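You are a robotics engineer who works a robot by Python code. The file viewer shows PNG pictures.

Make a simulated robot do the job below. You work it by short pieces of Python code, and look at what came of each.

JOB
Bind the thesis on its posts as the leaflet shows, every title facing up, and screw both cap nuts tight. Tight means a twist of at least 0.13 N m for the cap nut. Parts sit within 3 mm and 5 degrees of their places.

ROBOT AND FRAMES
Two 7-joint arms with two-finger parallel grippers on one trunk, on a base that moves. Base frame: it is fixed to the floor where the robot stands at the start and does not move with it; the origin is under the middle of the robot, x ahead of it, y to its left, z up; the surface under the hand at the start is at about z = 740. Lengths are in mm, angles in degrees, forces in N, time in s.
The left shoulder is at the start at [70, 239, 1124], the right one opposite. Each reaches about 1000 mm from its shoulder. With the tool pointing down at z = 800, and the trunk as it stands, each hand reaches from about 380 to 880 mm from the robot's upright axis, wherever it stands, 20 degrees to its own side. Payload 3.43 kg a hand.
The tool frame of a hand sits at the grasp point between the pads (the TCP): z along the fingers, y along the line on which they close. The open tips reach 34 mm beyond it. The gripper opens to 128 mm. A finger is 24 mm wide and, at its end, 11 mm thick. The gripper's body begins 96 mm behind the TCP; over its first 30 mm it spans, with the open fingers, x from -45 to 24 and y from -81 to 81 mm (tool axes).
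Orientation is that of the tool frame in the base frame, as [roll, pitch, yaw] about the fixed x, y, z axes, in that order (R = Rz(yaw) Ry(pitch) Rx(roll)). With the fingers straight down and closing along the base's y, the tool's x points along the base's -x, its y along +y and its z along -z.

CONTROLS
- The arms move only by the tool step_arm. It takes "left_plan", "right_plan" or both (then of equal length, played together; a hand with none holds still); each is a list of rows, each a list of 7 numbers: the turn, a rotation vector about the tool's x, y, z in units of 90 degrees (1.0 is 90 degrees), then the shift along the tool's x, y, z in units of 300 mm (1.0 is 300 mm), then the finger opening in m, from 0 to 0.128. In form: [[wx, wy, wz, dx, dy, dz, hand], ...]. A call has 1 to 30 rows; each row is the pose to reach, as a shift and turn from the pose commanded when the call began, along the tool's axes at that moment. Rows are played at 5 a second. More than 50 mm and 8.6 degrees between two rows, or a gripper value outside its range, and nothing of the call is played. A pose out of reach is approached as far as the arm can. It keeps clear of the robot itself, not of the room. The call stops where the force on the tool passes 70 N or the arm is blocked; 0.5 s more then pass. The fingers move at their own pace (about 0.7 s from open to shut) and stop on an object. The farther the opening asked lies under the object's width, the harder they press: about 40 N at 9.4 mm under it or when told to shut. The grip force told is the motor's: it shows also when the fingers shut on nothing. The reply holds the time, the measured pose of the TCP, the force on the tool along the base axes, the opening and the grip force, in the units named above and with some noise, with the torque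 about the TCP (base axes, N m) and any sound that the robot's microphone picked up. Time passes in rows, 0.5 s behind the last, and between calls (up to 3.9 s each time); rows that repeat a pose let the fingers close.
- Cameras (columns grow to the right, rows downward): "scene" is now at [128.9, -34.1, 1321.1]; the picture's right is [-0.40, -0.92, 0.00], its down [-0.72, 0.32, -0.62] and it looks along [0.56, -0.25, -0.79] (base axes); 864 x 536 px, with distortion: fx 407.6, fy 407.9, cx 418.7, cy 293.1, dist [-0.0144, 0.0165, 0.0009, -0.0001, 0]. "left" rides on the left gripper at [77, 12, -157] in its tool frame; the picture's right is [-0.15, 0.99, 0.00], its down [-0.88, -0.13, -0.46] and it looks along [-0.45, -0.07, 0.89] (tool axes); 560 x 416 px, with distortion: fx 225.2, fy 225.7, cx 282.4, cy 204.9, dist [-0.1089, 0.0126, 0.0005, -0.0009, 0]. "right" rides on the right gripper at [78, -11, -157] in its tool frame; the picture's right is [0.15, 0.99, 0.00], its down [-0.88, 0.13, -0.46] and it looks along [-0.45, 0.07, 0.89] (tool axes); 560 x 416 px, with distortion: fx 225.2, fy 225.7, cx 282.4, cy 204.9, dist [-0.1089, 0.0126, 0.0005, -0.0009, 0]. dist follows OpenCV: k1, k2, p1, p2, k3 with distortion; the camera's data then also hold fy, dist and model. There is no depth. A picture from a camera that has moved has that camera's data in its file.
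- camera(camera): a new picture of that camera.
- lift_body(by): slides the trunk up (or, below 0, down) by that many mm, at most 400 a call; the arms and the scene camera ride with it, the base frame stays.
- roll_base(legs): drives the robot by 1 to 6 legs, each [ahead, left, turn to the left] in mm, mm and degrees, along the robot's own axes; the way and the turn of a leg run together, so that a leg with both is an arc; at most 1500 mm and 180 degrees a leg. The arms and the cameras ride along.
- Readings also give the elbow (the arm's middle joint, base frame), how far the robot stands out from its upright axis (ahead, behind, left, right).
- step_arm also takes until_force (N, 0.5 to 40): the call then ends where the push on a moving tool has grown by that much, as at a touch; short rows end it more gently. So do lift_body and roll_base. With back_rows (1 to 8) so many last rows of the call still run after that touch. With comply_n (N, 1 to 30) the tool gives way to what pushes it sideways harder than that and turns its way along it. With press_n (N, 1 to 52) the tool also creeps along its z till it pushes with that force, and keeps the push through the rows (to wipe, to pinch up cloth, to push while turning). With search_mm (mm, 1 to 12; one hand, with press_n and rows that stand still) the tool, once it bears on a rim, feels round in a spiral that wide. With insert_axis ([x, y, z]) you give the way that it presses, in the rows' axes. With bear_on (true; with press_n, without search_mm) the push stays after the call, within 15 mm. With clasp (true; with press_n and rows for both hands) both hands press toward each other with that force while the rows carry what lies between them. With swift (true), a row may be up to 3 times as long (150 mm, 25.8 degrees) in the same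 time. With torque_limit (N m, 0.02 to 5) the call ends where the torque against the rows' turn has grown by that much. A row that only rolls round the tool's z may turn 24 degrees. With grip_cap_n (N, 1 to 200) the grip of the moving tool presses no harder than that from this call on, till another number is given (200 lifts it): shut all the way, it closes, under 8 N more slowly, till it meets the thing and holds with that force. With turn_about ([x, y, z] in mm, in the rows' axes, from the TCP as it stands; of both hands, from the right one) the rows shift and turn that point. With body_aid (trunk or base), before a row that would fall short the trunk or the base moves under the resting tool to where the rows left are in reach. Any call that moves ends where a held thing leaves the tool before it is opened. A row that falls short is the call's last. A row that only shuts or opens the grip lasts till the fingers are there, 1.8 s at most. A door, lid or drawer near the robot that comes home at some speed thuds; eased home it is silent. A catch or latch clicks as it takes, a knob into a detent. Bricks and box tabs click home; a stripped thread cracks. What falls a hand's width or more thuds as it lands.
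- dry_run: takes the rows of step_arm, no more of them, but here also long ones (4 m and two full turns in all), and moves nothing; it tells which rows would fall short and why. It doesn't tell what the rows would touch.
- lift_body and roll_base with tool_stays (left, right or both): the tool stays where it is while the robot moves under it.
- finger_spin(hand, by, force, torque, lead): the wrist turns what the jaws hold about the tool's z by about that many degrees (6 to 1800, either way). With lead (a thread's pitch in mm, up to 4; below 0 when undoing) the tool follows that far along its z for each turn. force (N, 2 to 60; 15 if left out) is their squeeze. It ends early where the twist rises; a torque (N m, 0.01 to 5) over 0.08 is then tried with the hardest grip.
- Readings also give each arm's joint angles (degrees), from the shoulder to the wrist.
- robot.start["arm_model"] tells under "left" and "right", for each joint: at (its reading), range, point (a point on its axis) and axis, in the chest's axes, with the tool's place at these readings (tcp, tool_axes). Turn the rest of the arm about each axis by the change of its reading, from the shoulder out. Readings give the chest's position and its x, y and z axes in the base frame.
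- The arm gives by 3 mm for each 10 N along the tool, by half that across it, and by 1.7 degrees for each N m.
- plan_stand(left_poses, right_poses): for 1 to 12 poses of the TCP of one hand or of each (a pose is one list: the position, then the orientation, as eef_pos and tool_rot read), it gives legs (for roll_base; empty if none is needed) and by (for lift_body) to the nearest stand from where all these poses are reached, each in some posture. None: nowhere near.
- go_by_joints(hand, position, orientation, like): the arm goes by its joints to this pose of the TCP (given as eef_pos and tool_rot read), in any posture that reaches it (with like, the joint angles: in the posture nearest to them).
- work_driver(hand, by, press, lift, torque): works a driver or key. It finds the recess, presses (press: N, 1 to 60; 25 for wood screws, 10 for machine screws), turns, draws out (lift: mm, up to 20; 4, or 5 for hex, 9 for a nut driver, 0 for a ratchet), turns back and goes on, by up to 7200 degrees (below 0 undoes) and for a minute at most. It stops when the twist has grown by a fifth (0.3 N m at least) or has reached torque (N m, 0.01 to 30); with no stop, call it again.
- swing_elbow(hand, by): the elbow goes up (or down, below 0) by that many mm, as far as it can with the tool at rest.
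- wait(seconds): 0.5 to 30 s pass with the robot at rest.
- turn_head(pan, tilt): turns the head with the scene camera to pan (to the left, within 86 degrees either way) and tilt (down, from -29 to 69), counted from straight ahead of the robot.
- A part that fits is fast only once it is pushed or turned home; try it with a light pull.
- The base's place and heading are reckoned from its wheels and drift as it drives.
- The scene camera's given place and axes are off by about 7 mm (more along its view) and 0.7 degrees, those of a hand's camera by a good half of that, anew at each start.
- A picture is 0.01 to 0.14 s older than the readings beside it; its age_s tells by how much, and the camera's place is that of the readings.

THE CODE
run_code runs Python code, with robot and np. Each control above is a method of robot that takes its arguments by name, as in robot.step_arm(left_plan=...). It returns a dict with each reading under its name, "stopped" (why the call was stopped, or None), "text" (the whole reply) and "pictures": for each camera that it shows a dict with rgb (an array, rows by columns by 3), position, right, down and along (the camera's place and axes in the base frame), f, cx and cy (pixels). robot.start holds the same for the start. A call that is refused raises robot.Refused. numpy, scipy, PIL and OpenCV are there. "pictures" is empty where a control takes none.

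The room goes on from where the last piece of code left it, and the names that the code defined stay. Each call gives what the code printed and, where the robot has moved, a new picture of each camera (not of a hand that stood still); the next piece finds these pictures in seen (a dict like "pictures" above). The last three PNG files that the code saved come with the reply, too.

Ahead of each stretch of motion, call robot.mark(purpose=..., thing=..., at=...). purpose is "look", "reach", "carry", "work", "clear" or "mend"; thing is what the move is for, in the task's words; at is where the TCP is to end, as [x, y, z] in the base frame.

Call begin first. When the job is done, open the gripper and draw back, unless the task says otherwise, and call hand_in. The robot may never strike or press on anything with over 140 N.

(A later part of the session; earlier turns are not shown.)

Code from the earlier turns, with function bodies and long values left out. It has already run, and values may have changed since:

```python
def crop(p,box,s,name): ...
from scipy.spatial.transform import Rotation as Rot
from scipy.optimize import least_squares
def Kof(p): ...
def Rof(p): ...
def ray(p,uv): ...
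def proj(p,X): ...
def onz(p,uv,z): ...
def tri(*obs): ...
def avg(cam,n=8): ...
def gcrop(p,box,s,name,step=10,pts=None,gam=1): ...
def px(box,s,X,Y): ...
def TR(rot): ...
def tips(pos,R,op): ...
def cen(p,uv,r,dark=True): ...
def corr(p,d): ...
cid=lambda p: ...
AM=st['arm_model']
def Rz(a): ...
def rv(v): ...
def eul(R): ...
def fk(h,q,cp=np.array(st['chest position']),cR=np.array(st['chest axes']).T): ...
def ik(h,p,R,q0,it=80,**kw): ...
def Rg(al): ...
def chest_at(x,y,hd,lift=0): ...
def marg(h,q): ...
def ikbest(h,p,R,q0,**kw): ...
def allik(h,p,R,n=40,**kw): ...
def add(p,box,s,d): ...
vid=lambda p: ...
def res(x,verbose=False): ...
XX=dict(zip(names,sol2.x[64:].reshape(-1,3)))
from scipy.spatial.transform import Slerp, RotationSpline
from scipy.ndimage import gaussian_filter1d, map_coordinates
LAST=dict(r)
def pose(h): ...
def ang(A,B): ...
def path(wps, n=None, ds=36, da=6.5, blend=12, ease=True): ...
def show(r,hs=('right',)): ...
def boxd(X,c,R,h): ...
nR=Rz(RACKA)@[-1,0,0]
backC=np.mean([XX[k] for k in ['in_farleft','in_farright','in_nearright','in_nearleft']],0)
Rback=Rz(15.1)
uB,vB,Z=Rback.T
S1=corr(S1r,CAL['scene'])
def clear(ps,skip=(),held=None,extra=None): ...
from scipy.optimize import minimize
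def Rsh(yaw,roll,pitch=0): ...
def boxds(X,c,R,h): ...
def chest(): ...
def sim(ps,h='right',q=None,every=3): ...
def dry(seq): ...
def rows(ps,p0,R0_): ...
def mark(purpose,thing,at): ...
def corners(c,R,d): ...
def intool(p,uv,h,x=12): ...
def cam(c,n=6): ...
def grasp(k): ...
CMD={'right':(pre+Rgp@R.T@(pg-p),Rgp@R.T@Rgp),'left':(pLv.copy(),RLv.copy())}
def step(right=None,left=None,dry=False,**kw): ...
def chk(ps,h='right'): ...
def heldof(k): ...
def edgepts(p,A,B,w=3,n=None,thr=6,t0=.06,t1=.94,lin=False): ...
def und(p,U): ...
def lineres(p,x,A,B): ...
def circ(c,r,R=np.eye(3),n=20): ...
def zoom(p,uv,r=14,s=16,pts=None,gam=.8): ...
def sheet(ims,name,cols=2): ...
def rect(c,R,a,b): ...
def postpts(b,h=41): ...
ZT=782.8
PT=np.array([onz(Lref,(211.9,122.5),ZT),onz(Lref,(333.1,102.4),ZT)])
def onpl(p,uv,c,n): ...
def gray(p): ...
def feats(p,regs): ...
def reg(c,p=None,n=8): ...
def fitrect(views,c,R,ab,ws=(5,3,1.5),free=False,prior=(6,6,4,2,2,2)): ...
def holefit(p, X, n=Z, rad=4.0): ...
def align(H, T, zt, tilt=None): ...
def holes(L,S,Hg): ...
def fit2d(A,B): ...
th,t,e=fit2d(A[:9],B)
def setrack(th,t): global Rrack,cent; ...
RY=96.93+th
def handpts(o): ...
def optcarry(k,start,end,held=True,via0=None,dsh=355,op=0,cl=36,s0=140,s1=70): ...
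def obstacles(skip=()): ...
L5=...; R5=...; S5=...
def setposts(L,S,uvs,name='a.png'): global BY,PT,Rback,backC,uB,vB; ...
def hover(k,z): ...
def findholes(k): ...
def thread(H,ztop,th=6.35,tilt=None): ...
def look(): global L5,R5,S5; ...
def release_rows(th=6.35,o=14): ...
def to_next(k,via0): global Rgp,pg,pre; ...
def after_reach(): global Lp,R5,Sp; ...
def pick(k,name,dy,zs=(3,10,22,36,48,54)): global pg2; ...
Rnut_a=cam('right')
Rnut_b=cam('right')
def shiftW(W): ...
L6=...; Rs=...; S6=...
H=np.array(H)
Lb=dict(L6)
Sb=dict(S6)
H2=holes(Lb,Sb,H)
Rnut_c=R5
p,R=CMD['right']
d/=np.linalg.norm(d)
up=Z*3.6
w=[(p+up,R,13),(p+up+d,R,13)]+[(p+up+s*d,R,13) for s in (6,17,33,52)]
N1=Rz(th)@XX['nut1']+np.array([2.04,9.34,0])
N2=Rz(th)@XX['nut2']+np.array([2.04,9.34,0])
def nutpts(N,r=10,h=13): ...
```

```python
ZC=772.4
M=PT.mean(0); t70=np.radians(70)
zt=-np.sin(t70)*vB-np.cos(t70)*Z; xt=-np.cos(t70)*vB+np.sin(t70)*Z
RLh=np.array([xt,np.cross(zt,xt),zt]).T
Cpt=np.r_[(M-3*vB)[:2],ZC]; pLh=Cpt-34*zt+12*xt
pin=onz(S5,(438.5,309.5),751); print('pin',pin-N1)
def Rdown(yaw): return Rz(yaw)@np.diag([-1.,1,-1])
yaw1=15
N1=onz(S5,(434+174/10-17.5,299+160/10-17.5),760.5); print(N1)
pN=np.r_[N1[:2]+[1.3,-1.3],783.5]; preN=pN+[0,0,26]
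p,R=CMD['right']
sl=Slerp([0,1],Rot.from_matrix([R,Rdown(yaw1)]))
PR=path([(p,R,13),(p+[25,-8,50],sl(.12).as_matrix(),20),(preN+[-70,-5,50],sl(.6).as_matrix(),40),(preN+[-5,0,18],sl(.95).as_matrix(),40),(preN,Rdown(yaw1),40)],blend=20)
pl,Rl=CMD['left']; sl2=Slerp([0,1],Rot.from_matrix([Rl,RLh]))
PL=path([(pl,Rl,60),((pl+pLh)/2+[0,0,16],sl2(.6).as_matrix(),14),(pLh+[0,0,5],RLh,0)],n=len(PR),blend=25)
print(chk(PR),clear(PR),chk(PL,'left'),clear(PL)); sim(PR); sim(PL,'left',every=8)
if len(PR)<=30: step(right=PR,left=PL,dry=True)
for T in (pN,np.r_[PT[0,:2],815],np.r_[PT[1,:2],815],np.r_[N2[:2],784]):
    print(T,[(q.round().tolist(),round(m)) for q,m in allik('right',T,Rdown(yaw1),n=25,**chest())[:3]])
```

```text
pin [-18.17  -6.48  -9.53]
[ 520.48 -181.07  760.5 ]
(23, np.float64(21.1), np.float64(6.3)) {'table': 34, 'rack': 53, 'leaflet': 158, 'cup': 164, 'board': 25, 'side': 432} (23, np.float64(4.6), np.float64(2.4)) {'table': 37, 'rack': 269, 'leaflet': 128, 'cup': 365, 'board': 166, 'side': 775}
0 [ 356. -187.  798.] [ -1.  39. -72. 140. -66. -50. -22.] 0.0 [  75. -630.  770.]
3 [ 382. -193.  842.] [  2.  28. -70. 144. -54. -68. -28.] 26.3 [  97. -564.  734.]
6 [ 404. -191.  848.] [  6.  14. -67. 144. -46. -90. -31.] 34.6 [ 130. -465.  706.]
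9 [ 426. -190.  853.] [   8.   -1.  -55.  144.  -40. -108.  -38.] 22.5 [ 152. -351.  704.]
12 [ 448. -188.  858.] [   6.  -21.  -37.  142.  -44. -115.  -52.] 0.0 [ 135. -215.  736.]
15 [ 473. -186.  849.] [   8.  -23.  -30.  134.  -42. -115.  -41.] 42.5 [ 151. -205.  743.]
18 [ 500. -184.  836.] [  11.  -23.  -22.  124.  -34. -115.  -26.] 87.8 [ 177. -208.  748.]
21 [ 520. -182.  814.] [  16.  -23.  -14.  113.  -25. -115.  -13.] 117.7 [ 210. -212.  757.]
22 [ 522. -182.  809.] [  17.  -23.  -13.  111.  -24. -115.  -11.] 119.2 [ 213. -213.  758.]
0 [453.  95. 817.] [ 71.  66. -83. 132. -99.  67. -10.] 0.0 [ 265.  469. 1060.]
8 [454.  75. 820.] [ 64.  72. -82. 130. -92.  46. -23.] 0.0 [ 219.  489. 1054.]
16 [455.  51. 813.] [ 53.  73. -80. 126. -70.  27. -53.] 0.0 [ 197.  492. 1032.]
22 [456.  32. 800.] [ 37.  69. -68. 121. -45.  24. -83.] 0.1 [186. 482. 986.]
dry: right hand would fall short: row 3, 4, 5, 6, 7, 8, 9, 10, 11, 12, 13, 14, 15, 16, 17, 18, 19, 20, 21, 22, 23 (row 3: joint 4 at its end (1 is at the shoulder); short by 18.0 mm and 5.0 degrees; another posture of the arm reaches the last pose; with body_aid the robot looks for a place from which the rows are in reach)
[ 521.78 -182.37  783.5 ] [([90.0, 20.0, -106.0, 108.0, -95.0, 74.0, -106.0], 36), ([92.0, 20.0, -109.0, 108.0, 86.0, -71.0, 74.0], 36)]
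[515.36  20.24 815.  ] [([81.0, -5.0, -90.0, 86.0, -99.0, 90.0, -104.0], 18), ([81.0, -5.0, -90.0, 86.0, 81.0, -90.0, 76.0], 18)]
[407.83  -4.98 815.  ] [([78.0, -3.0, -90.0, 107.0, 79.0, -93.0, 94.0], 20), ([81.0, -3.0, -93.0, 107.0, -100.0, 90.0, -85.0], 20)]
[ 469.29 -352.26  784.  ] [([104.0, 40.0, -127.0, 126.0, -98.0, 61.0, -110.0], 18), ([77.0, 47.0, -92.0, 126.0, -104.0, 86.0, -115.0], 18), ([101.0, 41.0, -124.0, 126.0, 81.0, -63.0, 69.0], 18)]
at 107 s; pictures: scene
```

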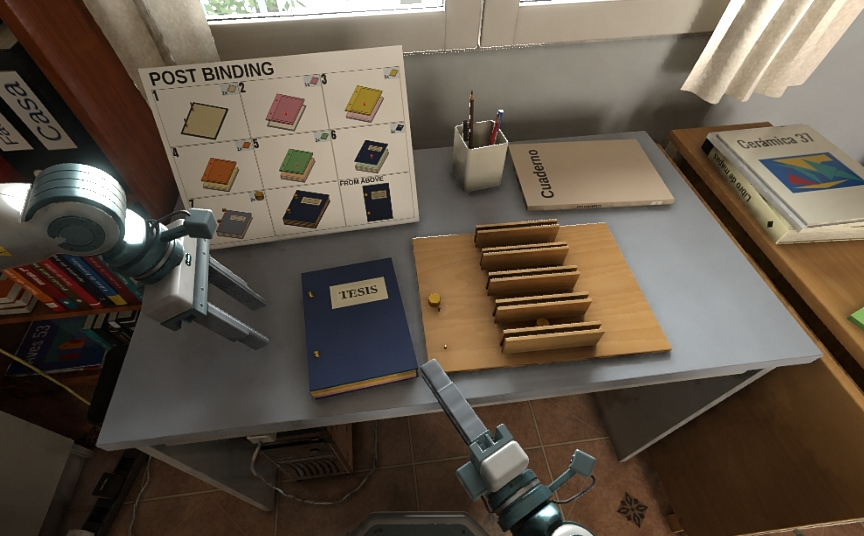

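```python
qn=np.array(LAST['right_joint angles'])
yaw2=RY-90
pN2=np.r_[N2[:2]+[1.3,-.8],783.5]; pre2=pN2+[0,0,48]
for seed in ([60,55,-65,126,-100,100,-115],[77,47,-92,126,-104,86,-115]):
    qg,e=ik('right',pre2,Rdown(yaw2),seed,**chest()); print(qg,e)
    J=[]
    for s in np.linspace(0,1,11):
        P_,R_,pts,_=fk('right',qn+(qg-qn)*s,**chest()); J.append((P_,R_,30)); print(P_.round(),R_[:,2].round(2),pts[3].round(),min(clear(J[-1:]).items(),key=lambda x:x[1]))
```

```text
[  63.55   44.67  -66.62  127.34 -102.42  104.17 -108.32] 0.05088327467535018
[ 349. -184.  793.] [ 0.86  0.51 -0.03] [  72. -634.  773.] ('board', 18)
[ 352. -143.  836.] [0.7  0.7  0.13] [ 111. -638.  778.] ('table', 33)
[ 341. -112.  863.] [0.48 0.85 0.21] [ 150. -641.  787.] ('table', 30)
[323. -92. 872.] [0.23 0.96 0.18] [ 187. -644.  801.] ('table', 33)
[307. -86. 863.] [0.   1.   0.06] [ 223. -647.  819.] ('rack', 54)
[303. -96. 841.] [-0.17  0.97 -0.14] [ 255. -651.  841.] ('rack', 68)
[ 314. -123.  815.] [-0.27  0.88 -0.38] [ 285. -654.  866.] ('table', 60)
[ 340. -164.  793.] [-0.28  0.73 -0.62] [ 311. -657.  894.] ('table', 21)
[ 380. -219.  784.] [-0.22  0.52 -0.83] [ 334. -660.  924.] ('table', 1)
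[ 427. -284.  796.] [-0.12  0.27 -0.96] [ 353. -663.  957.] ('rack', -10)
[ 471. -353.  831.] [ 0.  0. -1.] [ 368. -666.  992.] ('rack', 17)
[  80.79   47.31  -88.68  127.34  -98.14   89.37 -105.63] 0.007914715375538197
[ 349. -184.  793.] [ 0.86  0.51 -0.03] [  72. -634.  773.] ('board', 18)
[ 351. -142.  834.] [0.7  0.71 0.13] [ 121. -639.  780.] ('table', 33)
[ 339. -109.  860.] [0.47 0.86 0.19] [ 168. -644.  794.] ('table', 31)
[320. -88. 868.] [0.23 0.96 0.16] [ 212. -648.  814.] ('table', 32)
[304. -83. 859.] [-0.    1.    0.04] [ 252. -653.  840.] ('board', 49)
[299. -94. 838.] [-0.18  0.97 -0.15] [ 288. -657.  872.] ('rack', 67)
[ 309. -121.  813.] [-0.28  0.88 -0.39] [ 318. -661.  907.] ('table', 60)
[ 335. -164.  792.] [-0.3   0.72 -0.62] [ 343. -666.  946.] ('table', 26)
[ 375. -219.  784.] [-0.24  0.51 -0.82] [ 362. -670.  988.] ('table', 0)
[ 423. -283.  796.] [-0.13  0.27 -0.95] [ 375. -675. 1032.] ('rack', -6)
[ 471. -353.  832.] [ 0.  0. -1.] [ 381. -679. 1076.] ('rack', 18)
at 107 s; pictures: none, as the robot has not moved
```

```python
qg,e=ik('right',pre2,Rdown(yaw2),[60,55,-65,126,-100,100,-115],**chest())
ss=np.linspace(0,1,15); ob=obstacles(); ob['book']=(backC*[1,1,0]+[0,0,762],Rback,np.array([108,78,22])); HP=handpts(36); ch=chest(); rng=np.array(AM['right']['range'])
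def jc(x,ss=ss): return qn+(qg-qn)*ss[:,None]+np.sin(np.pi*ss)[:,None]*x[:7]+np.sin(2*np.pi*ss)[:,None]*x[7:]
def cost(x):
    Q=jc(x); F_=[fk('right',q,**ch) for q in Q]; P_=np.array([f[0] for f in F_]); R_=np.array([f[1] for f in F_])
    X=P_[:,None]+HP@R_.transpose(0,2,1); D=np.array([boxds(X,*b).min(1) for b in ob.values()])
    need=np.minimum(42,np.minimum(D[:,:1]+150*ss,D[:,-1:]+150*(1-ss)))
    return (np.diff(P_,axis=0)**2).sum()/3+(np.diff(Q,axis=0)**2).sum()+(np.diff(R_,axis=0)**2).sum()*1500+(np.maximum(need-D,0)**2).sum()*5+(np.maximum(Q[:,3]-138.5,0)**2).sum()*50
s=minimize(cost,np.zeros(14),method='L-BFGS-B',options=dict(maxiter=60,eps=.01))
s2=np.linspace(0,1,25); Q=jc(s.x,s2); F_=[fk('right',q,**ch) for q in Q]
d0=CMD['right'][0]-F_[0][0]
J=[(f[0]+d0*(1-t),f[1],13+(38-13)*min(1,2*t)) for f,t in zip(F_,s2)]; J[0]=(*CMD['right'],13); J[-1]=(pre2,Rdown(yaw2),38)
for f,q in list(zip(F_,Q))[::3]: print(f[0].round(),f[1][:,2].round(2),q.round(),f[2][3].round())
PR=path(J,n=29,blend=0); PL=path([(pl,Rl,60),((pl+pLh)/2+[0,0,16],sl2(.6).as_matrix(),14),(pLh+[0,0,5],RLh,0)],n=len(PR),blend=25)
print(chk(PR),clear(PR)); sim(PR); step(right=PR,left=PL,dry=True)
```

```text
[ 349. -184.  793.] [ 0.86  0.51 -0.03] [ -2.  39. -72. 138. -69. -48. -20.] [  72. -634.  773.]
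[ 357. -209.  839.] [0.7  0.7  0.13] [  6.  51. -71. 139. -82. -34. -35.] [ 110. -701.  835.]
[ 359. -220.  856.] [0.47 0.88 0.07] [ 15.  60. -69. 139. -91. -16. -48.] [ 143. -744.  897.]
[ 377. -233.  856.] [ 0.28  0.95 -0.16] [ 26.  65. -66. 139. -94.   6. -58.] [ 175. -762.  943.]
[ 404. -252.  860.] [ 0.14  0.89 -0.43] [ 39.  65. -62. 137. -92.  30. -65.] [ 214. -761.  971.]
[ 424. -277.  871.] [ 0.04  0.74 -0.67] [ 50.  61. -60. 135. -89.  54. -73.] [ 259. -748.  990.]
[ 437. -303.  873.] [-0.02  0.52 -0.86] [ 58.  56. -60. 132. -89.  75. -82.] [ 304. -725. 1001.]
[ 453. -330.  856.] [-0.03  0.26 -0.96] [ 62.  50. -62. 130. -94.  91. -94.] [ 340. -697. 1001.]
[ 471. -353.  831.] [ 0.  0. -1.] [  64.   45.  -67.  127. -102.  104. -108.] [ 368. -666.  992.]
(29, np.float64(14.8), np.float64(8.6)) {'table': 26, 'rack': 18, 'leaflet': 270, 'cup': 235, 'board': 28, 'side': 280}
0 [ 354. -188.  795.] [ -1.  40. -72. 138. -70. -47. -21.] 0.1 [  77. -640.  777.]
3 [ 360. -203.  823.] [  5.  47. -73. 139. -78. -40. -28.] 0.0 [ 105. -680.  813.]
6 [ 360. -213.  845.] [ 11.  54. -74. 139. -85. -31. -37.] 0.0 [ 131. -716.  856.]
9 [ 362. -220.  855.] [ 18.  60. -74. 139. -91. -20. -45.] 0.0 [ 154. -743.  900.]
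12 [ 372. -228.  855.] [ 28.  65. -73. 139. -96.  -5. -52.] 0.0 [ 177. -760.  941.]
15 [ 394. -244.  856.] [ 52.  67. -87. 138. -92.  10. -62.] 0.1 [ 227. -769. 1006.]
18 [ 419. -267.  866.] [ 66.  65. -85. 135. -88.  34. -71.] 0.0 [ 261. -763. 1043.]
21 [ 435. -296.  873.] [ 77.  61. -85. 133. -86.  56. -81.] 0.0 [ 303. -744. 1074.]
24 [ 451. -326.  859.] [ 83.  54. -89. 130. -89.  72. -92.] 0.0 [ 345. -715. 1093.]
27 [ 469. -350.  834.] [  86.   48.  -95.  128.  -96.   84. -104.] 0.0 [ 380. -682. 1100.]
28 [ 471. -353.  832.] [  86.   47.  -95.  127.  -97.   85. -105.] 0.1 [ 384. -678. 1101.]
dry: every row is in reach
at 107 s; pictures: scene
```

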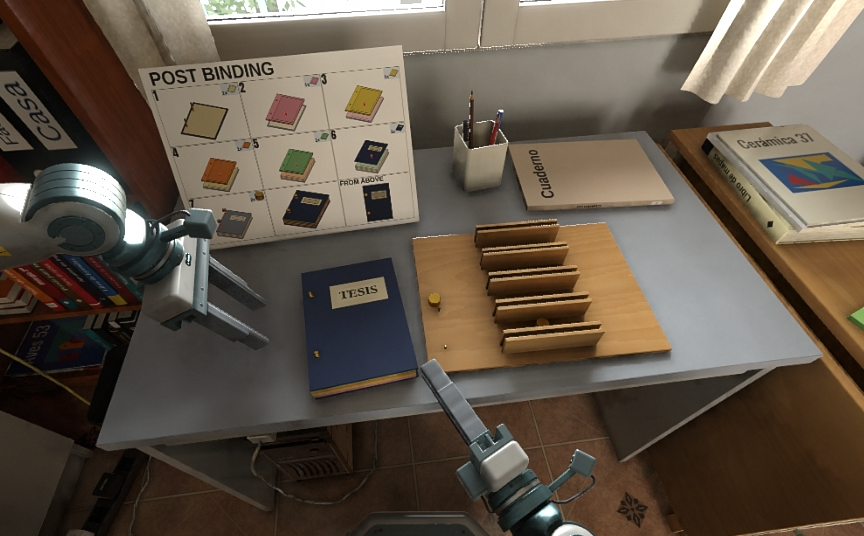

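```python
PR=path(J,n=30,blend=0); PL=path([(pl,Rl,60),((pl+pLh)/2+[0,0,16],sl2(.6).as_matrix(),14),(pLh+[0,0,6],RLh,0)],n=30,blend=25)
print(chk(PR),min(boxd(p_+handpts(o)@R_.T,backC*[1,1,0]+[0,0,756],Rback,np.array([108,78,16.5])) for p_,R_,o in PL))
b=onz(S1,px((280,150),4,891,803),747.5); print('wall top',onpl(S1,px((280,150),4,902,752),b,nR))
mark('reach','cap nut',pN2); r=step(right=PR,left=PL)
R7=cam('right',10); gcrop(R7,(220,110,360,240),8,'a.png',pts=proj(R7,nutpts(N2)),gam=.7)
```

```text
(30, np.float64(14.3), np.float64(8.3)) 5.899999999999864
wall top [ 428.87 -282.86  787.97]
t 114.2 stopped: None | chest [5.2, -148.9, 1123.4]
  right eef_pos=[468.6, -352.0, 831.5] tool_rot=[-179.8, 0.0, -174.0] force=[-0.6, -0.3, 0.2] moment=[-0.04, -0.02, -0.03] opening=39.1 finger_force=0.1 joint angles=[108.5, 41.3, -123.9, 128.5, -92.4, 64.9, -102.1] elbow=[400.2, -648.2, 1213.9]
  left eef_pos=[455.8, 32.3, 802.5] tool_rot=[-179.9, -70.0, -76.7] force=[0.3, 0.4, 0.3] moment=[-0.02, 0.03, 0.02] opening=0.2 finger_force=31.0 joint angles=[36.0, 69.9, -67.5, 121.7, -46.1, 23.8, -82.0] elbow=[181.9, 482.3, 989.5]
   ["left joints allow a turn about the tool's z of: [110.0, -340.0]", "right joints allow a turn about the tool's z of: [270.0, -70.0]"]
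   meas-aim right [-1.99  1.06  0.  ] [-0.2  -0.02  0.3 ]
   meas-aim left [-0.12  0.48  1.2 ] [ 0.01 -0.03  0.19]
at 114 s; pictures: scene, right, left, a.png
```

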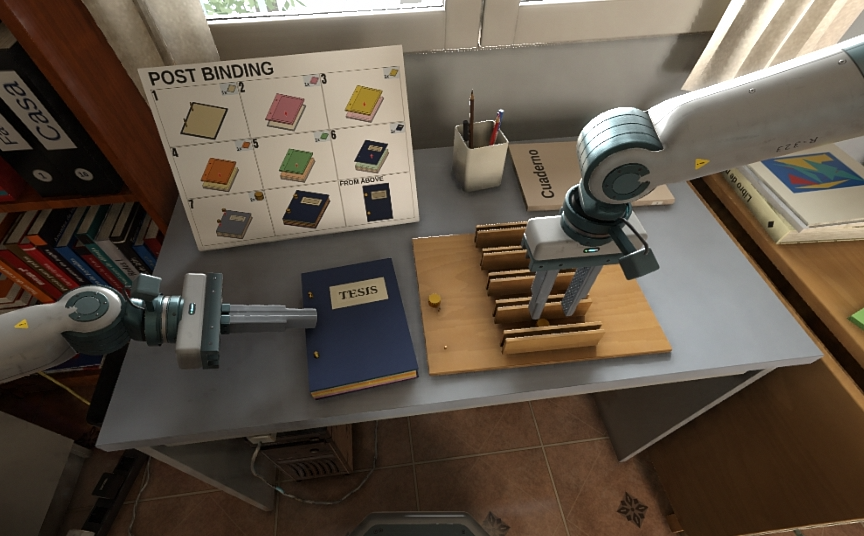

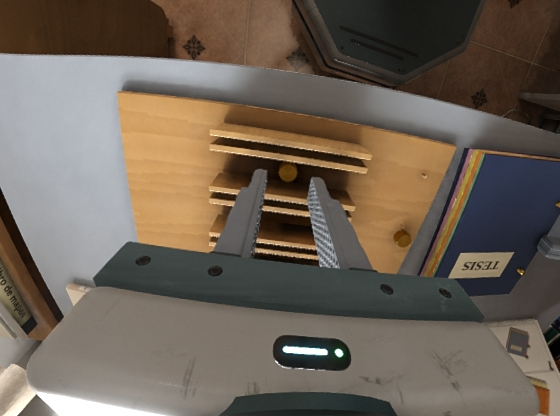

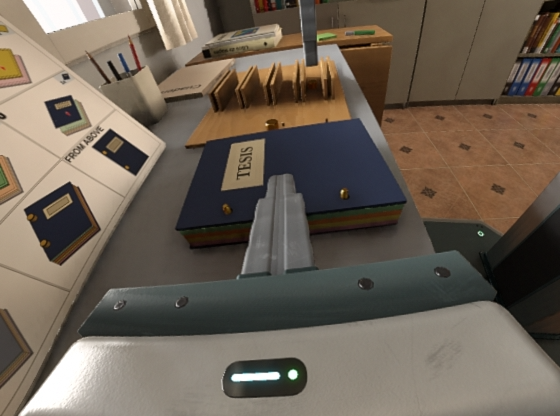

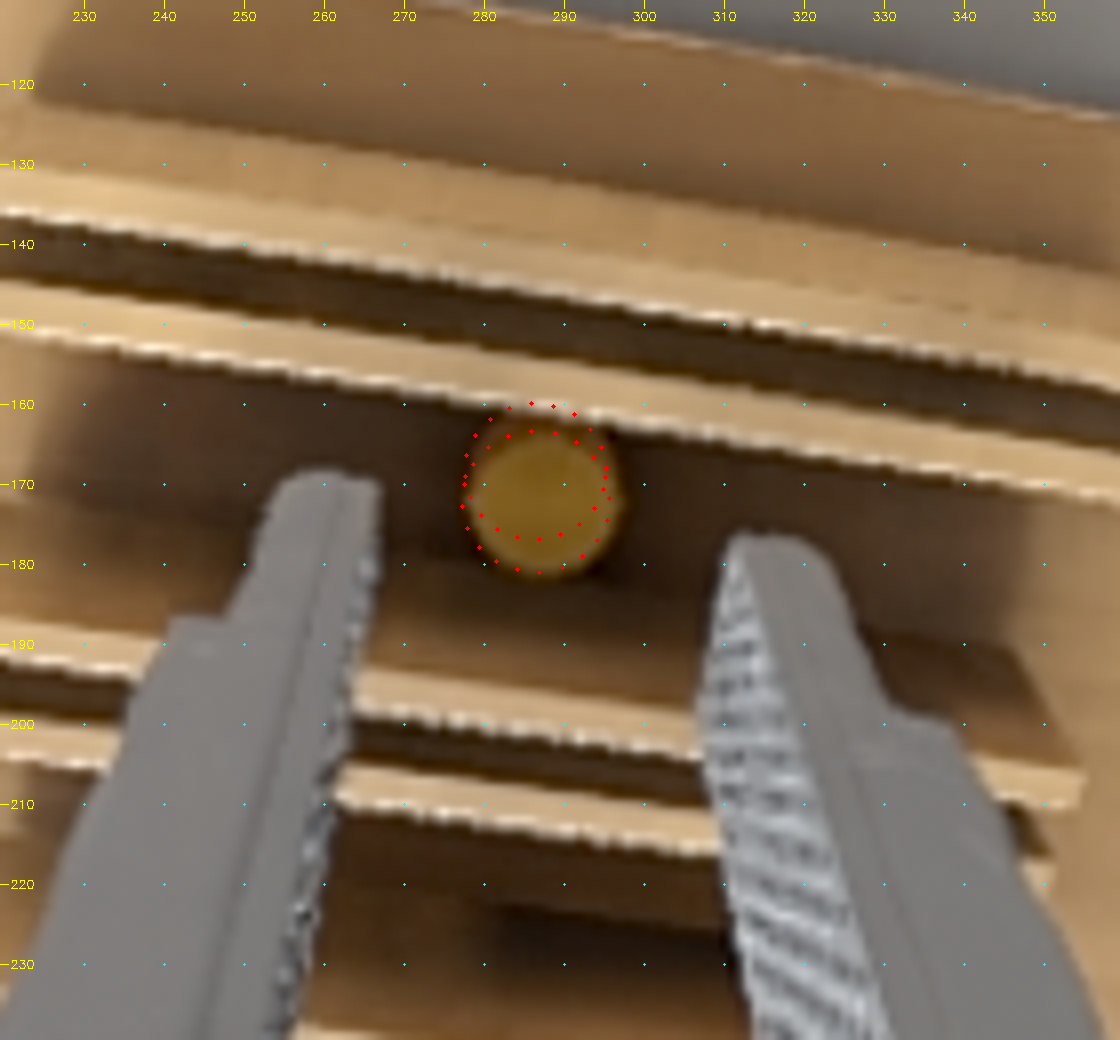

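```python
def tl_(X,h='right'): P_,R_=pose(h); return R_.T@(X-P_)
def discfit(p,X,r,w=1.6,angs=None):
    img=p['rgb'].astype(float); A=np.linspace(0,2*np.pi,40,endpoint=False) if angs is None else np.radians(angs); X=np.array(X,float)
    for it in range(3):
        pts=[]; rr=np.arange(r-w,r+w,.1)
        for a in A:
            d=np.array([np.cos(a),np.sin(a),0]); U=proj(p,X+rr[:,None]*d); pr=np.array([map_coordinates(img[...,c],[U[:,1],U[:,0]],order=1) for c in range(3)]).T
            g=np.linalg.norm(gaussian_filter1d(pr,3,axis=0,order=1),axis=1); pts.append(X+rr[g.argmax()]*d)
        pts=np.array(pts); s=least_squares(lambda x:(np.linalg.norm(pts[:,:2]-x[:2],axis=1)-x[2])/.2,[X[0],X[1],r],loss='cauchy').x; X[:2]=s[:2]; r=s[2]
    return X,r
Xn,rn=discfit(R7,onz(R7,(287.5,172.4),760.3),10); print(Xn,rn,tl_(Xn))
print('walls',tl_(onz(R7,(287,162.8),788)),tl_(onz(R7,(287,195.5),788)),tl_(onz(R7,(240,155),788)),tl_(onz(R7,(335,169.5),788)))
for uv in [(267.3,170.3),(310.8,176.3)]: print(tl_(onz(R7,uv,pose('right')[0][2]-33)))
print(tl_(onz(R7,(306.2,199),pose('right')[0][2]-33)))
X1,r1=discfit(R7,onz(R7,(404,240),760.3),10); print(X1,r1,N1)
print(tri((R7,proj(R7,X1)[0]),(S5,proj(S5,N1)[0])))
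```

```text
[ 469.36 -351.    760.3 ] 9.668244187299116 [-0.86  1.17 71.2 ]
walls [18.17 -2.71 43.51] [-14.93   2.47  43.49] [ 19.19 -46.74  43.66] [18.76 43.23 43.35]
[ 11.77 -19.72  33.07]
[12.08 20.   32.93]
[-10.98  20.25  32.93]
[ 519.12 -179.97  760.3 ] 9.402174769709092 [ 520.48 -181.07  760.5 ]
(array([ 518.79, -181.07,  762.  ]), [0.5, 0.5])
at 114 s; pictures: none, as the robot has not moved
```

```python
p,R=CMD['right']; p1=p+R@[-.6,1.0,0]
ps=[(p1-[0,0,z],R,34) for z in (4,10,18,26,34,41,46,48)]
r=step(right=ps,until_force=4)
R8=cam('right',8)
if not r['stopped']:
    r=step(right=[(ps[-1][0],R,0)]); R9=cam('right',8)
    sheet([zoom(q,(286,190),r=34,s=10,gam=.7) for q in (R8,R9)],'a.png')
```

```text
t 117.0 stopped: None | chest [5.3, -148.9, 1123.4]
  right eef_pos=[470.0, -351.3, 784.1] tool_rot=[-179.8, 0.0, -174.0] force=[0.7, 0.6, -0.9] moment=[0.01, -0.04, 0.02] opening=34.1 finger_force=0.0 joint angles=[102.7, 40.2, -125.3, 126.6, -98.7, 62.8, -100.4] elbow=[415.0, -642.2, 1181.1]
   ["right joints allow a turn about the tool's z of: [270.0, -70.0]"]
   meas-aim right [-1.09  0.71  0.6 ] [-0.2  -0.02  0.3 ]
t 117.5 stopped: None | chest [5.3, -149.0, 1123.3]
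  right eef_pos=[469.9, -351.2, 784.3] tool_rot=[179.7, -0.1, -174.1] force=[-0.9, -0.7, -0.1] moment=[0.02, -0.01, -0.01] opening=19.0 finger_force=40.2 joint angles=[102.6, 40.5, -125.2, 126.6, -98.6, 62.5, -100.7] elbow=[406.5, -646.6, 1181.4]
   ['left_mean force: [-0.18, -0.11, -0.12]', 'right_mean force: [0.09, -0.02, -0.25]', "right joints allow a turn about the tool's z of: [270.0, -70.0]"]
   meas-aim right [-1.19  0.81  0.8 ] [0.29 0.13 0.2 ]
at 118 s; pictures: scene, right, a.png
```

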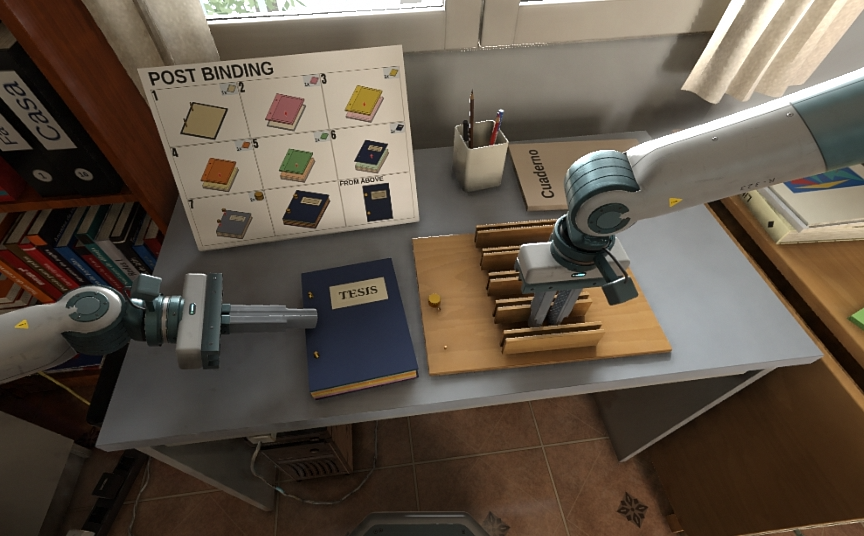

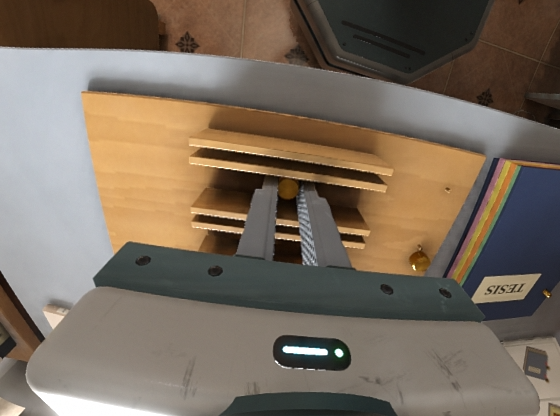

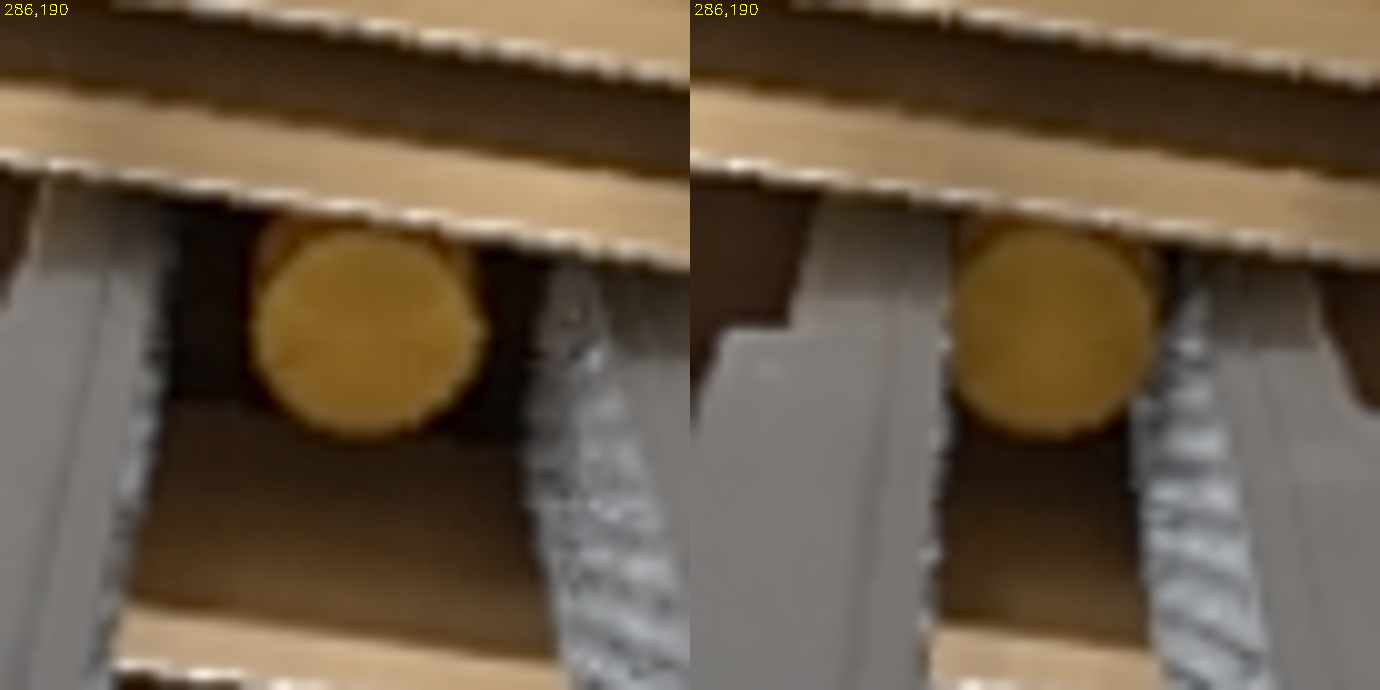

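```python
Xh,rh=discfit(R9,onz(R9,(287.8,188.8),760.3),9.6); nut_t=tl_(Xh); print('nut in tool',nut_t,rh)
Xh8,_=discfit(R8,onz(R8,(288.2,189),760.3),9.6); print(tri((R7,proj(R7,Xn)[0]),(R8,proj(R8,Xh8)[0])))
p,R=CMD['right']; Rn=Rdown(BY)
hv=np.r_[PT[0,:2]+[1.8,-1.2],856]
up=[(p+[0,0,z],R,0) for z in (3,11,24,40)]
ps=up+path([up[-1],(p+[0,0,72],R,0),(hv+[0,-60,6],Rn,0),(hv,Rn,0)],n=16,blend=10)
print(chk(ps),np.array([x[0] for x in ps[3:8]])); q=sim(ps,every=5)
if step(right=ps,dry=True):
    mark('carry','cap nut',hv-[0,0,37]); r=step(right=ps)
    mark('work','thesis (hold it still)',pLh)
    pl,Rl=CMD['left']; r=step(left=[(pl-[0,0,z],Rl,0) for z in (2,4,5,5,5,5)],press_n=8,insert_axis=[float(x) for x in Rl.T@[0,0,-1]],bear_on=True); CMD['left']=pose('left')
    R7=cam('right',10); L7=cam('left',10); S7=reg('scene')
    gcrop(R7,(250,140,330,220),11,'a.png',pts=proj(R7,circ(PT[0],2.6,n=10)),gam=.7)
    gcrop(L7,(180,110,380,240),6,'b.png',pts=proj(L7,np.vstack([circ(t,2.6,n=8) for t in PT])),gam=.7)
```

```text
nut in tool [ 0.26  0.16 24.  ] 9.51200910166578
(array([ 468.88, -350.99,  761.64]), [0.1, 0.1])
(20, np.float64(28.9), np.float64(0.7)) [[ 471.09 -352.01  823.5 ]
 [ 471.09 -351.97  833.09]
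 [ 471.62 -348.4   851.22]
 [ 475.22 -324.13  856.08]
 [ 479.45 -295.57  856.68]]
0 [ 471. -352.  786.] [ 103.   40. -125.  126.  -98.   63. -101.] 0.0 [ 410. -644. 1182.]
5 [ 472. -348.  851.] [ 110.   41. -122.  128.  -89.   66. -104.] 0.0 [ 397. -649. 1222.]
10 [ 492. -210.  858.] [ 107.   22. -116.  118.  -84.   66.  -98.] 0.0 [ 466. -519. 1229.]
15 [513. -67. 861.] [ 104.    4. -111.  100.  -79.   68. -101.] 0.0 [ 491. -383. 1216.]
19 [517.  19. 856.] [ 102.   -7. -109.   87.  -77.   70. -103.] 0.1 [ 485. -300. 1198.]
dry: every row is in reach
t 122.0 stopped: None | chest [5.4, -145.6, 1122.6]
  right eef_pos=[515.3, 19.8, 856.8] tool_rot=[-180.0, 0.0, -166.6] force=[-0.8, 0.5, -0.4] moment=[-0.03, 0.02, -0.02] opening=19.0 finger_force=39.6 joint angles=[102.2, -7.5, -109.2, 87.7, -76.5, 70.2, -102.6] elbow=[484.5, -300.0, 1201.6]
   ["right joints allow a turn about the tool's z of: [230.0, -70.0]"]
   meas-aim right [-1.86  0.76  0.8 ] [-0.  -0.   0.2]
t 123.5 stopped: None | chest [4.1, -146.8, 1125.2]
  left eef_pos=[457.6, 31.7, 797.5] tool_rot=[-179.7, -70.6, -76.9] force=[-0.4, -0.5, 8.4] moment=[-0.21, -0.05, 0.03] opening=0.2 finger_force=31.0 joint angles=[34.5, 69.2, -66.4, 120.9, -45.1, 24.0, -83.7] elbow=[186.0, 481.3, 983.9]
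   ['left_mean force: [0.06, -0.08, 11.73]', 'left_still pressing with: 8', 'right_mean force: [-0.11, -0.16, -0.18]', "left joints allow a turn about the tool's z of: [110.0, -340.0]"]
   meas-aim left [ 1.68 -0.12  1.2 ] [-0.56 -0.23  0.18]
reg scene 32 124 [-3.1   0.69  0.52  0.01  0.11 -0.09] 0.04
at 123 s; pictures: scene, right, left, a.png, b.png
```

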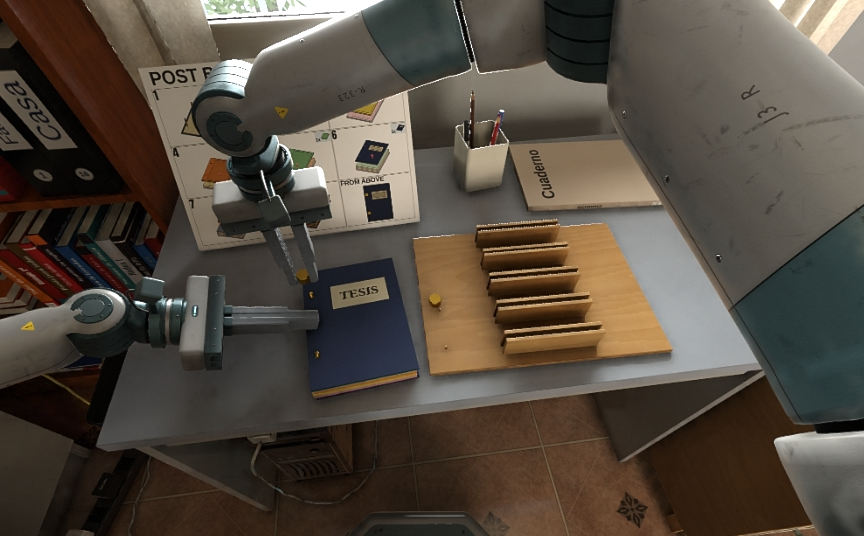

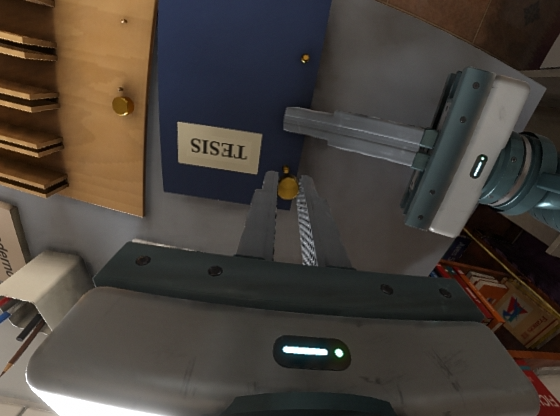

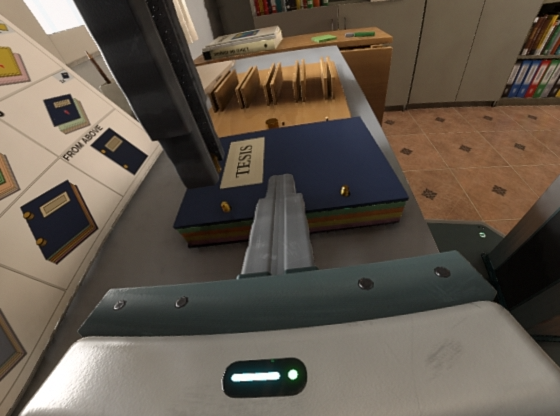

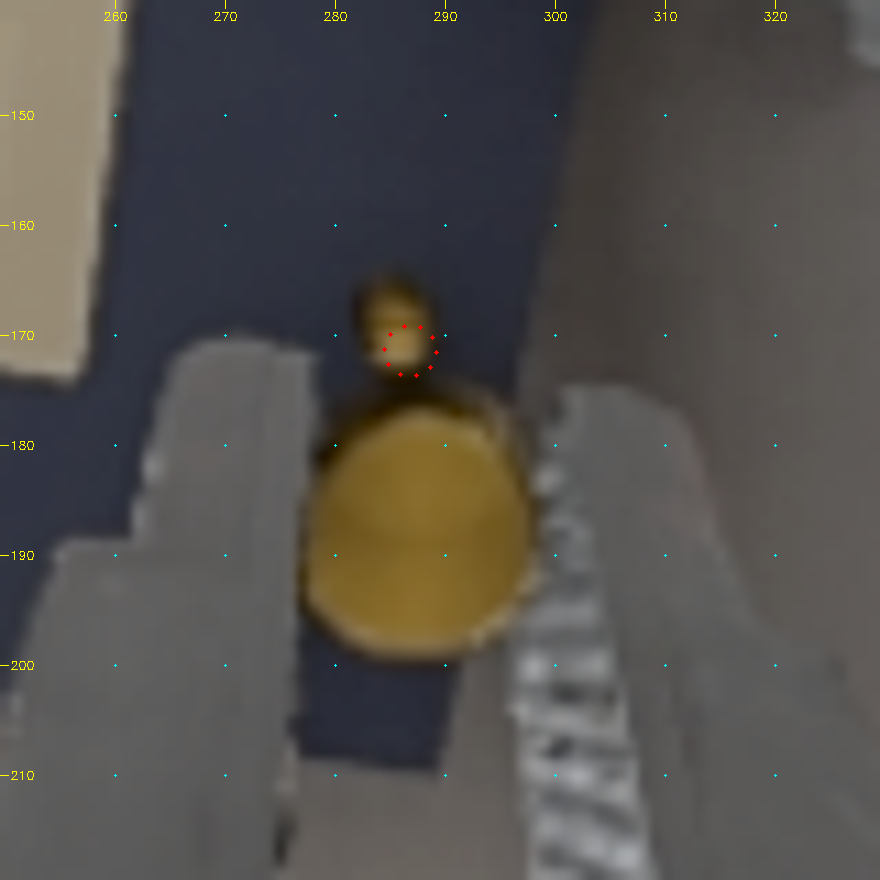

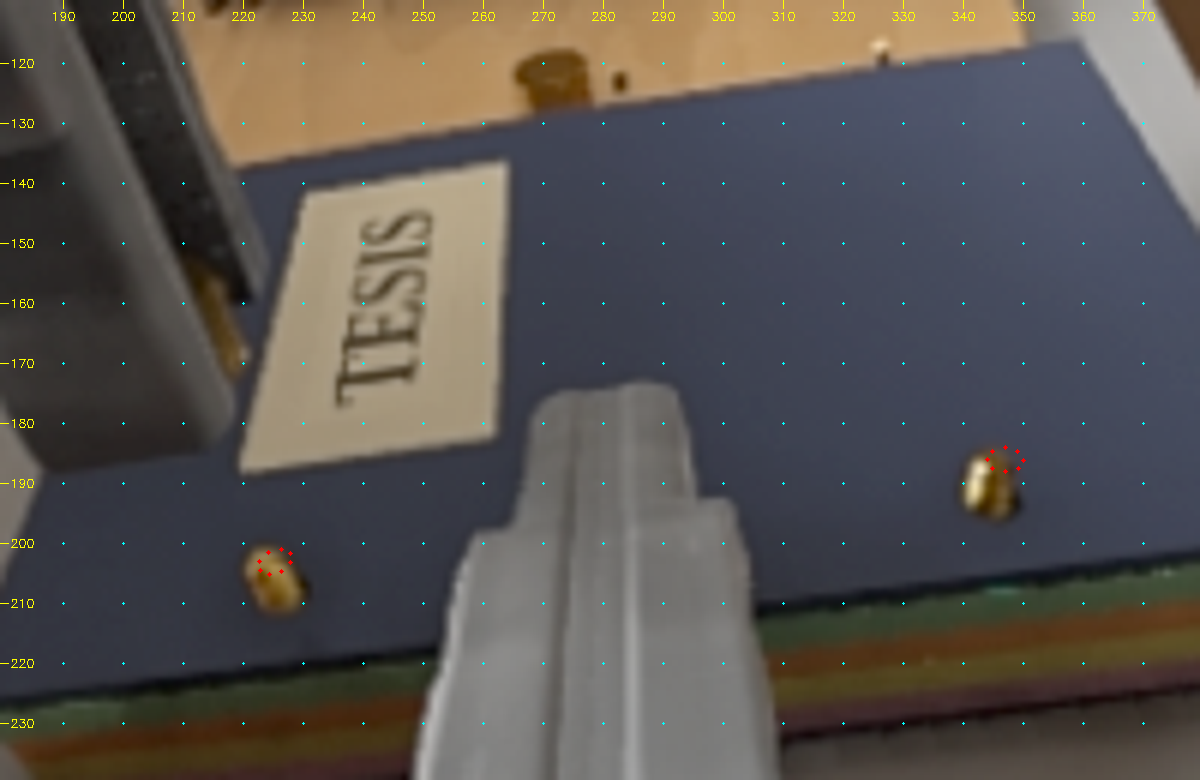

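```python
pt_t=tl_(onz(R7,(286.0,170.8),ZT)); Xh,_=discfit(R7,onz(R7,(287.7,188.6),pose('right')[0][2]-24),9.6); print('post',pt_t,'nut',tl_(Xh))
print('near post by right cam',onz(R7,(305,59),ZT),PT)
Xs,rs_=discfit(S7,Xh,9.6,w=2); print('scene nut',Xs,rs_,Xh,(Xs-PT[0])@Rback)
p,R=pose('right')
sheet([zoom(S7,proj(S7,Xh-[0,0,25])[0],r=24,s=14,pts=proj(S7,np.vstack([nutpts(Xh,9.6),circ(PT[0],2.6,n=10)])),gam=.7),zoom(L7,(208,182),r=34,s=10,pts=proj(L7,np.vstack([tips(p-[0,0,-1],R,19.5),circ(PT[0],2.6,n=10),nutpts(Xh,9.6)])),gam=.6)],'a.png')
```

```text
post [ 0.17 -0.67 74.  ] nut [ 0.74  0.4  24.  ]
near post by right cam [408.94  -5.19 782.8 ] [[515.36  20.24 782.8 ]
 [407.83  -4.98 782.8 ]]
scene nut [514.34  22.29 832.8 ] 9.500787724828724 [514.29  20.12 832.8 ] [-0.53  2.23 50.  ]
at 123 s; pictures: a.png
```

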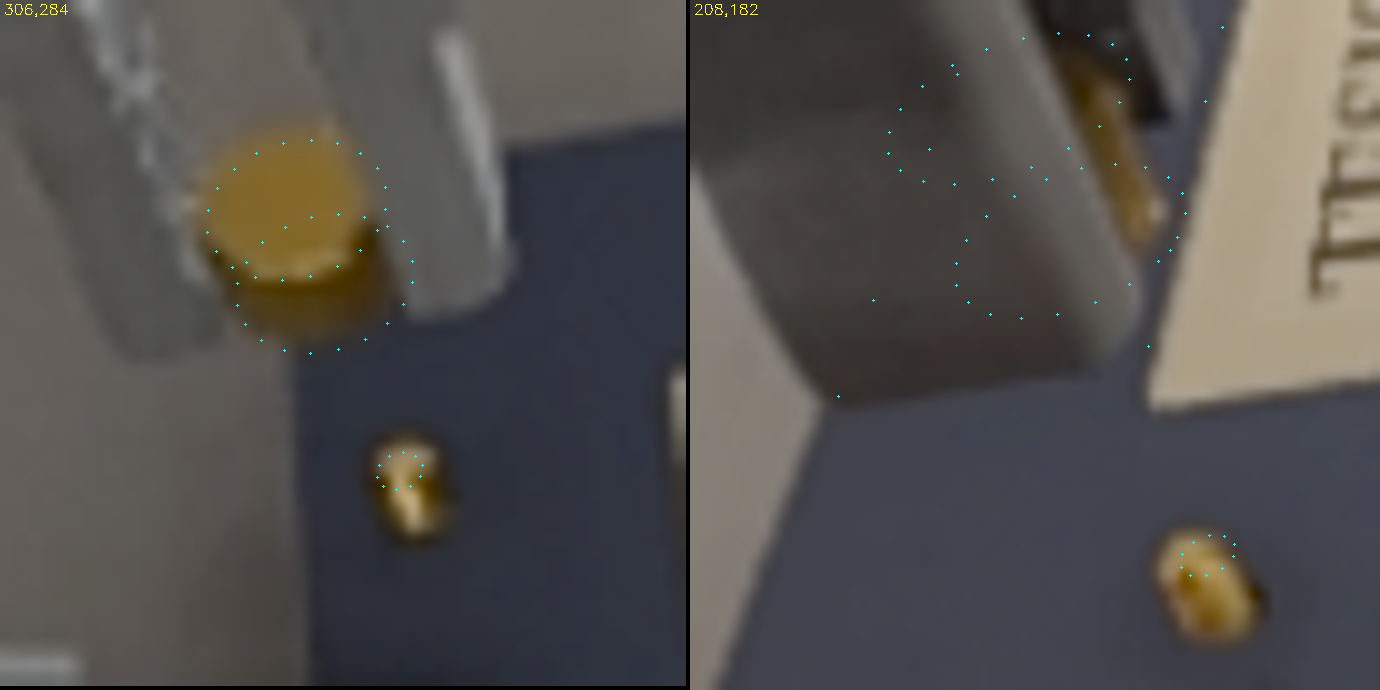

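```python
p,R=CMD['right']; p1=p+.7*uB-1.4*vB
r=step(right=[(p1-[0,0,z],R,0) for z in (5,14,24,31,34.5)])
R8=cam('right',8); L8=cam('left',10); S8=reg('scene',n=12)
p,R=pose('right'); Xa=np.r_[PT[0,:2],p[2]-23]
Lx=dict(L8); 
s_=least_squares(lambda d:np.r_[(proj(corr(L8,d),PT)-[(223.7,202.9),(344.3,186.9)]).ravel()/.2,d/[1.5,1.5,1.5,.3,.3,.3]],np.zeros(6)).x; Lx=corr(L8,s_); print(s_)
sheet([zoom(S8,proj(S8,Xa-[0,0,10])[0],r=17,s=20,pts=proj(S8,np.vstack([nutpts(Xa,9.6),circ(PT[0]-[0,0,10.4],3.6,n=10)])),gam=.7),zoom(Lx,(218,198),r=29,s=12,pts=proj(Lx,np.vstack([tips(Xa+[0,0,24],R,19.5),circ(PT[0]-[0,0,10.4],3.6,n=10),nutpts(Xa,9.6)])),gam=.6)],'a.png')
```

```text
t 125.0 stopped: None | chest [4.3, -146.7, 1125.2]
  right eef_pos=[515.6, 19.8, 822.7] tool_rot=[-180.0, 0.0, -166.6] force=[-0.8, -0.2, -0.8] moment=[-0.01, -0.02, -0.02] opening=19.0 finger_force=40.5 joint angles=[99.3, -8.0, -111.3, 87.2, -79.3, 68.1, -102.0] elbow=[487.3, -295.8, 1183.0]
   ['left_still pressing with: 8', "right joints allow a turn about the tool's z of: [240.0, -70.0]"]
   meas-aim right [-2.56  1.96  1.2 ] [-0.  -0.   0.2]
reg scene 33 124 [-3.33  0.62  0.61  0.01  0.12 -0.09] 0.03
[ 1.34 -0.34 -1.6   0.03  0.21 -0.37]
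at 125 s; pictures: scene, right, a.png
```

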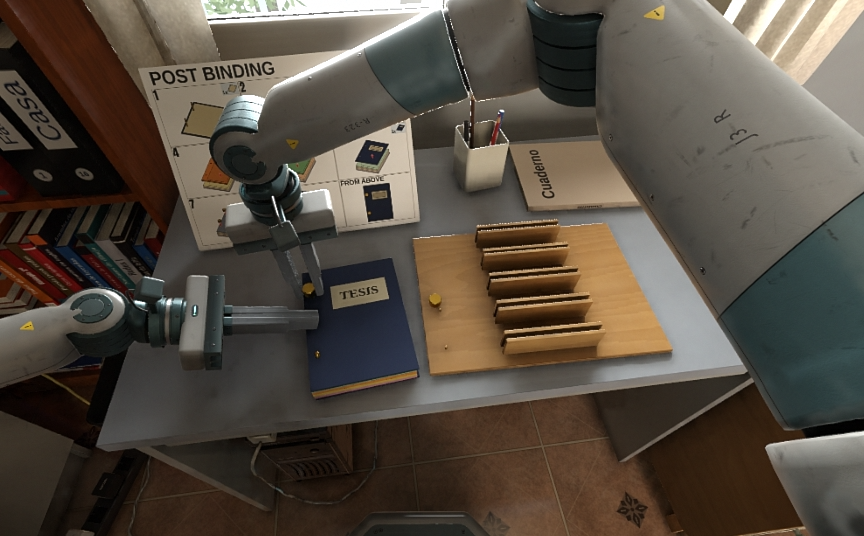

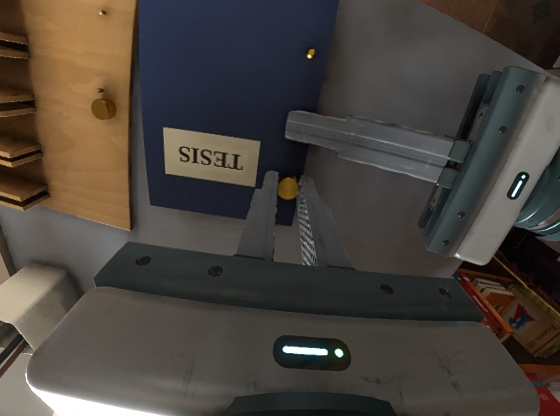

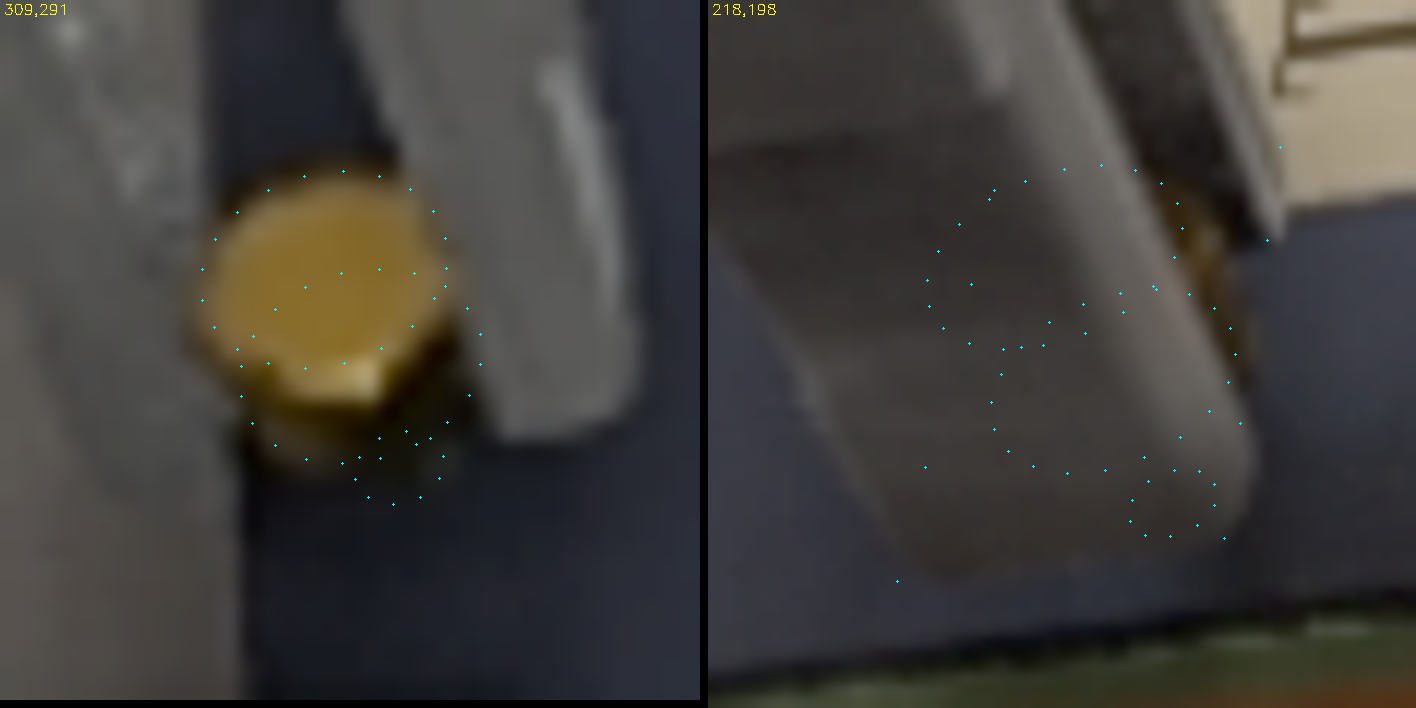

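```python
def label(q,uvs):
    K=np.array([onz(q,u,ZC+.3) for u in uvs]); c=K.mean(0); L=(K-c)@Rback; ab=2*np.abs(L[:,:2]).mean(0)
    return fitrect([(q,(0,1,2,3))],c,Rback,ab,ws=(3,1.5),free=True,prior=(6,6,.001,.001,.001,2))
c7,R_7,ab7=label(R7,[(177,121),(263,133),(257,174),(179,163)])
c8,R_8,ab8=label(R8,[(163,127),(260,142),(254,186),(166,174)])
post7=onz(R7,(286.0,170.8),ZT); post8=c8+R_8@R_7.T@(post7-c7)
Xh,_=discfit(R8,onz(R8,(287.7,188.6),pose('right')[0][2]-24),9.6); print('post',tl_(post8),'nut',tl_(Xh))
cS,R_S,abS=label(S8,[(330,285),(383,276),(389,298),(333,308)])
```

```text
fit [521.76 -58.57 772.7 ] [ 0.   -0.   12.39] [45.97 91.57] [(0, 26, -0.01), (1, 13, 0.01), (2, 28, 0.01), (3, 13, -0.03)]
fit [522.72 -57.2  772.7 ] [ 0.   -0.   12.32] [46.24 91.94] [(0, 30, 0.0), (1, 15, 0.02), (2, 32, 0.0), (3, 15, 0.01)]
post [-0.71  0.64 39.9 ] nut [ 0.76  0.32 24.  ]
fit [523.99 -56.41 772.7 ] [ 0.   -0.   12.66] [45.89 91.32] [(0, 18, -0.01), (1, 7, 0.01), (2, 19, 0.02), (3, 7, -0.02)]
at 125 s; pictures: none, as the robot has not moved
```

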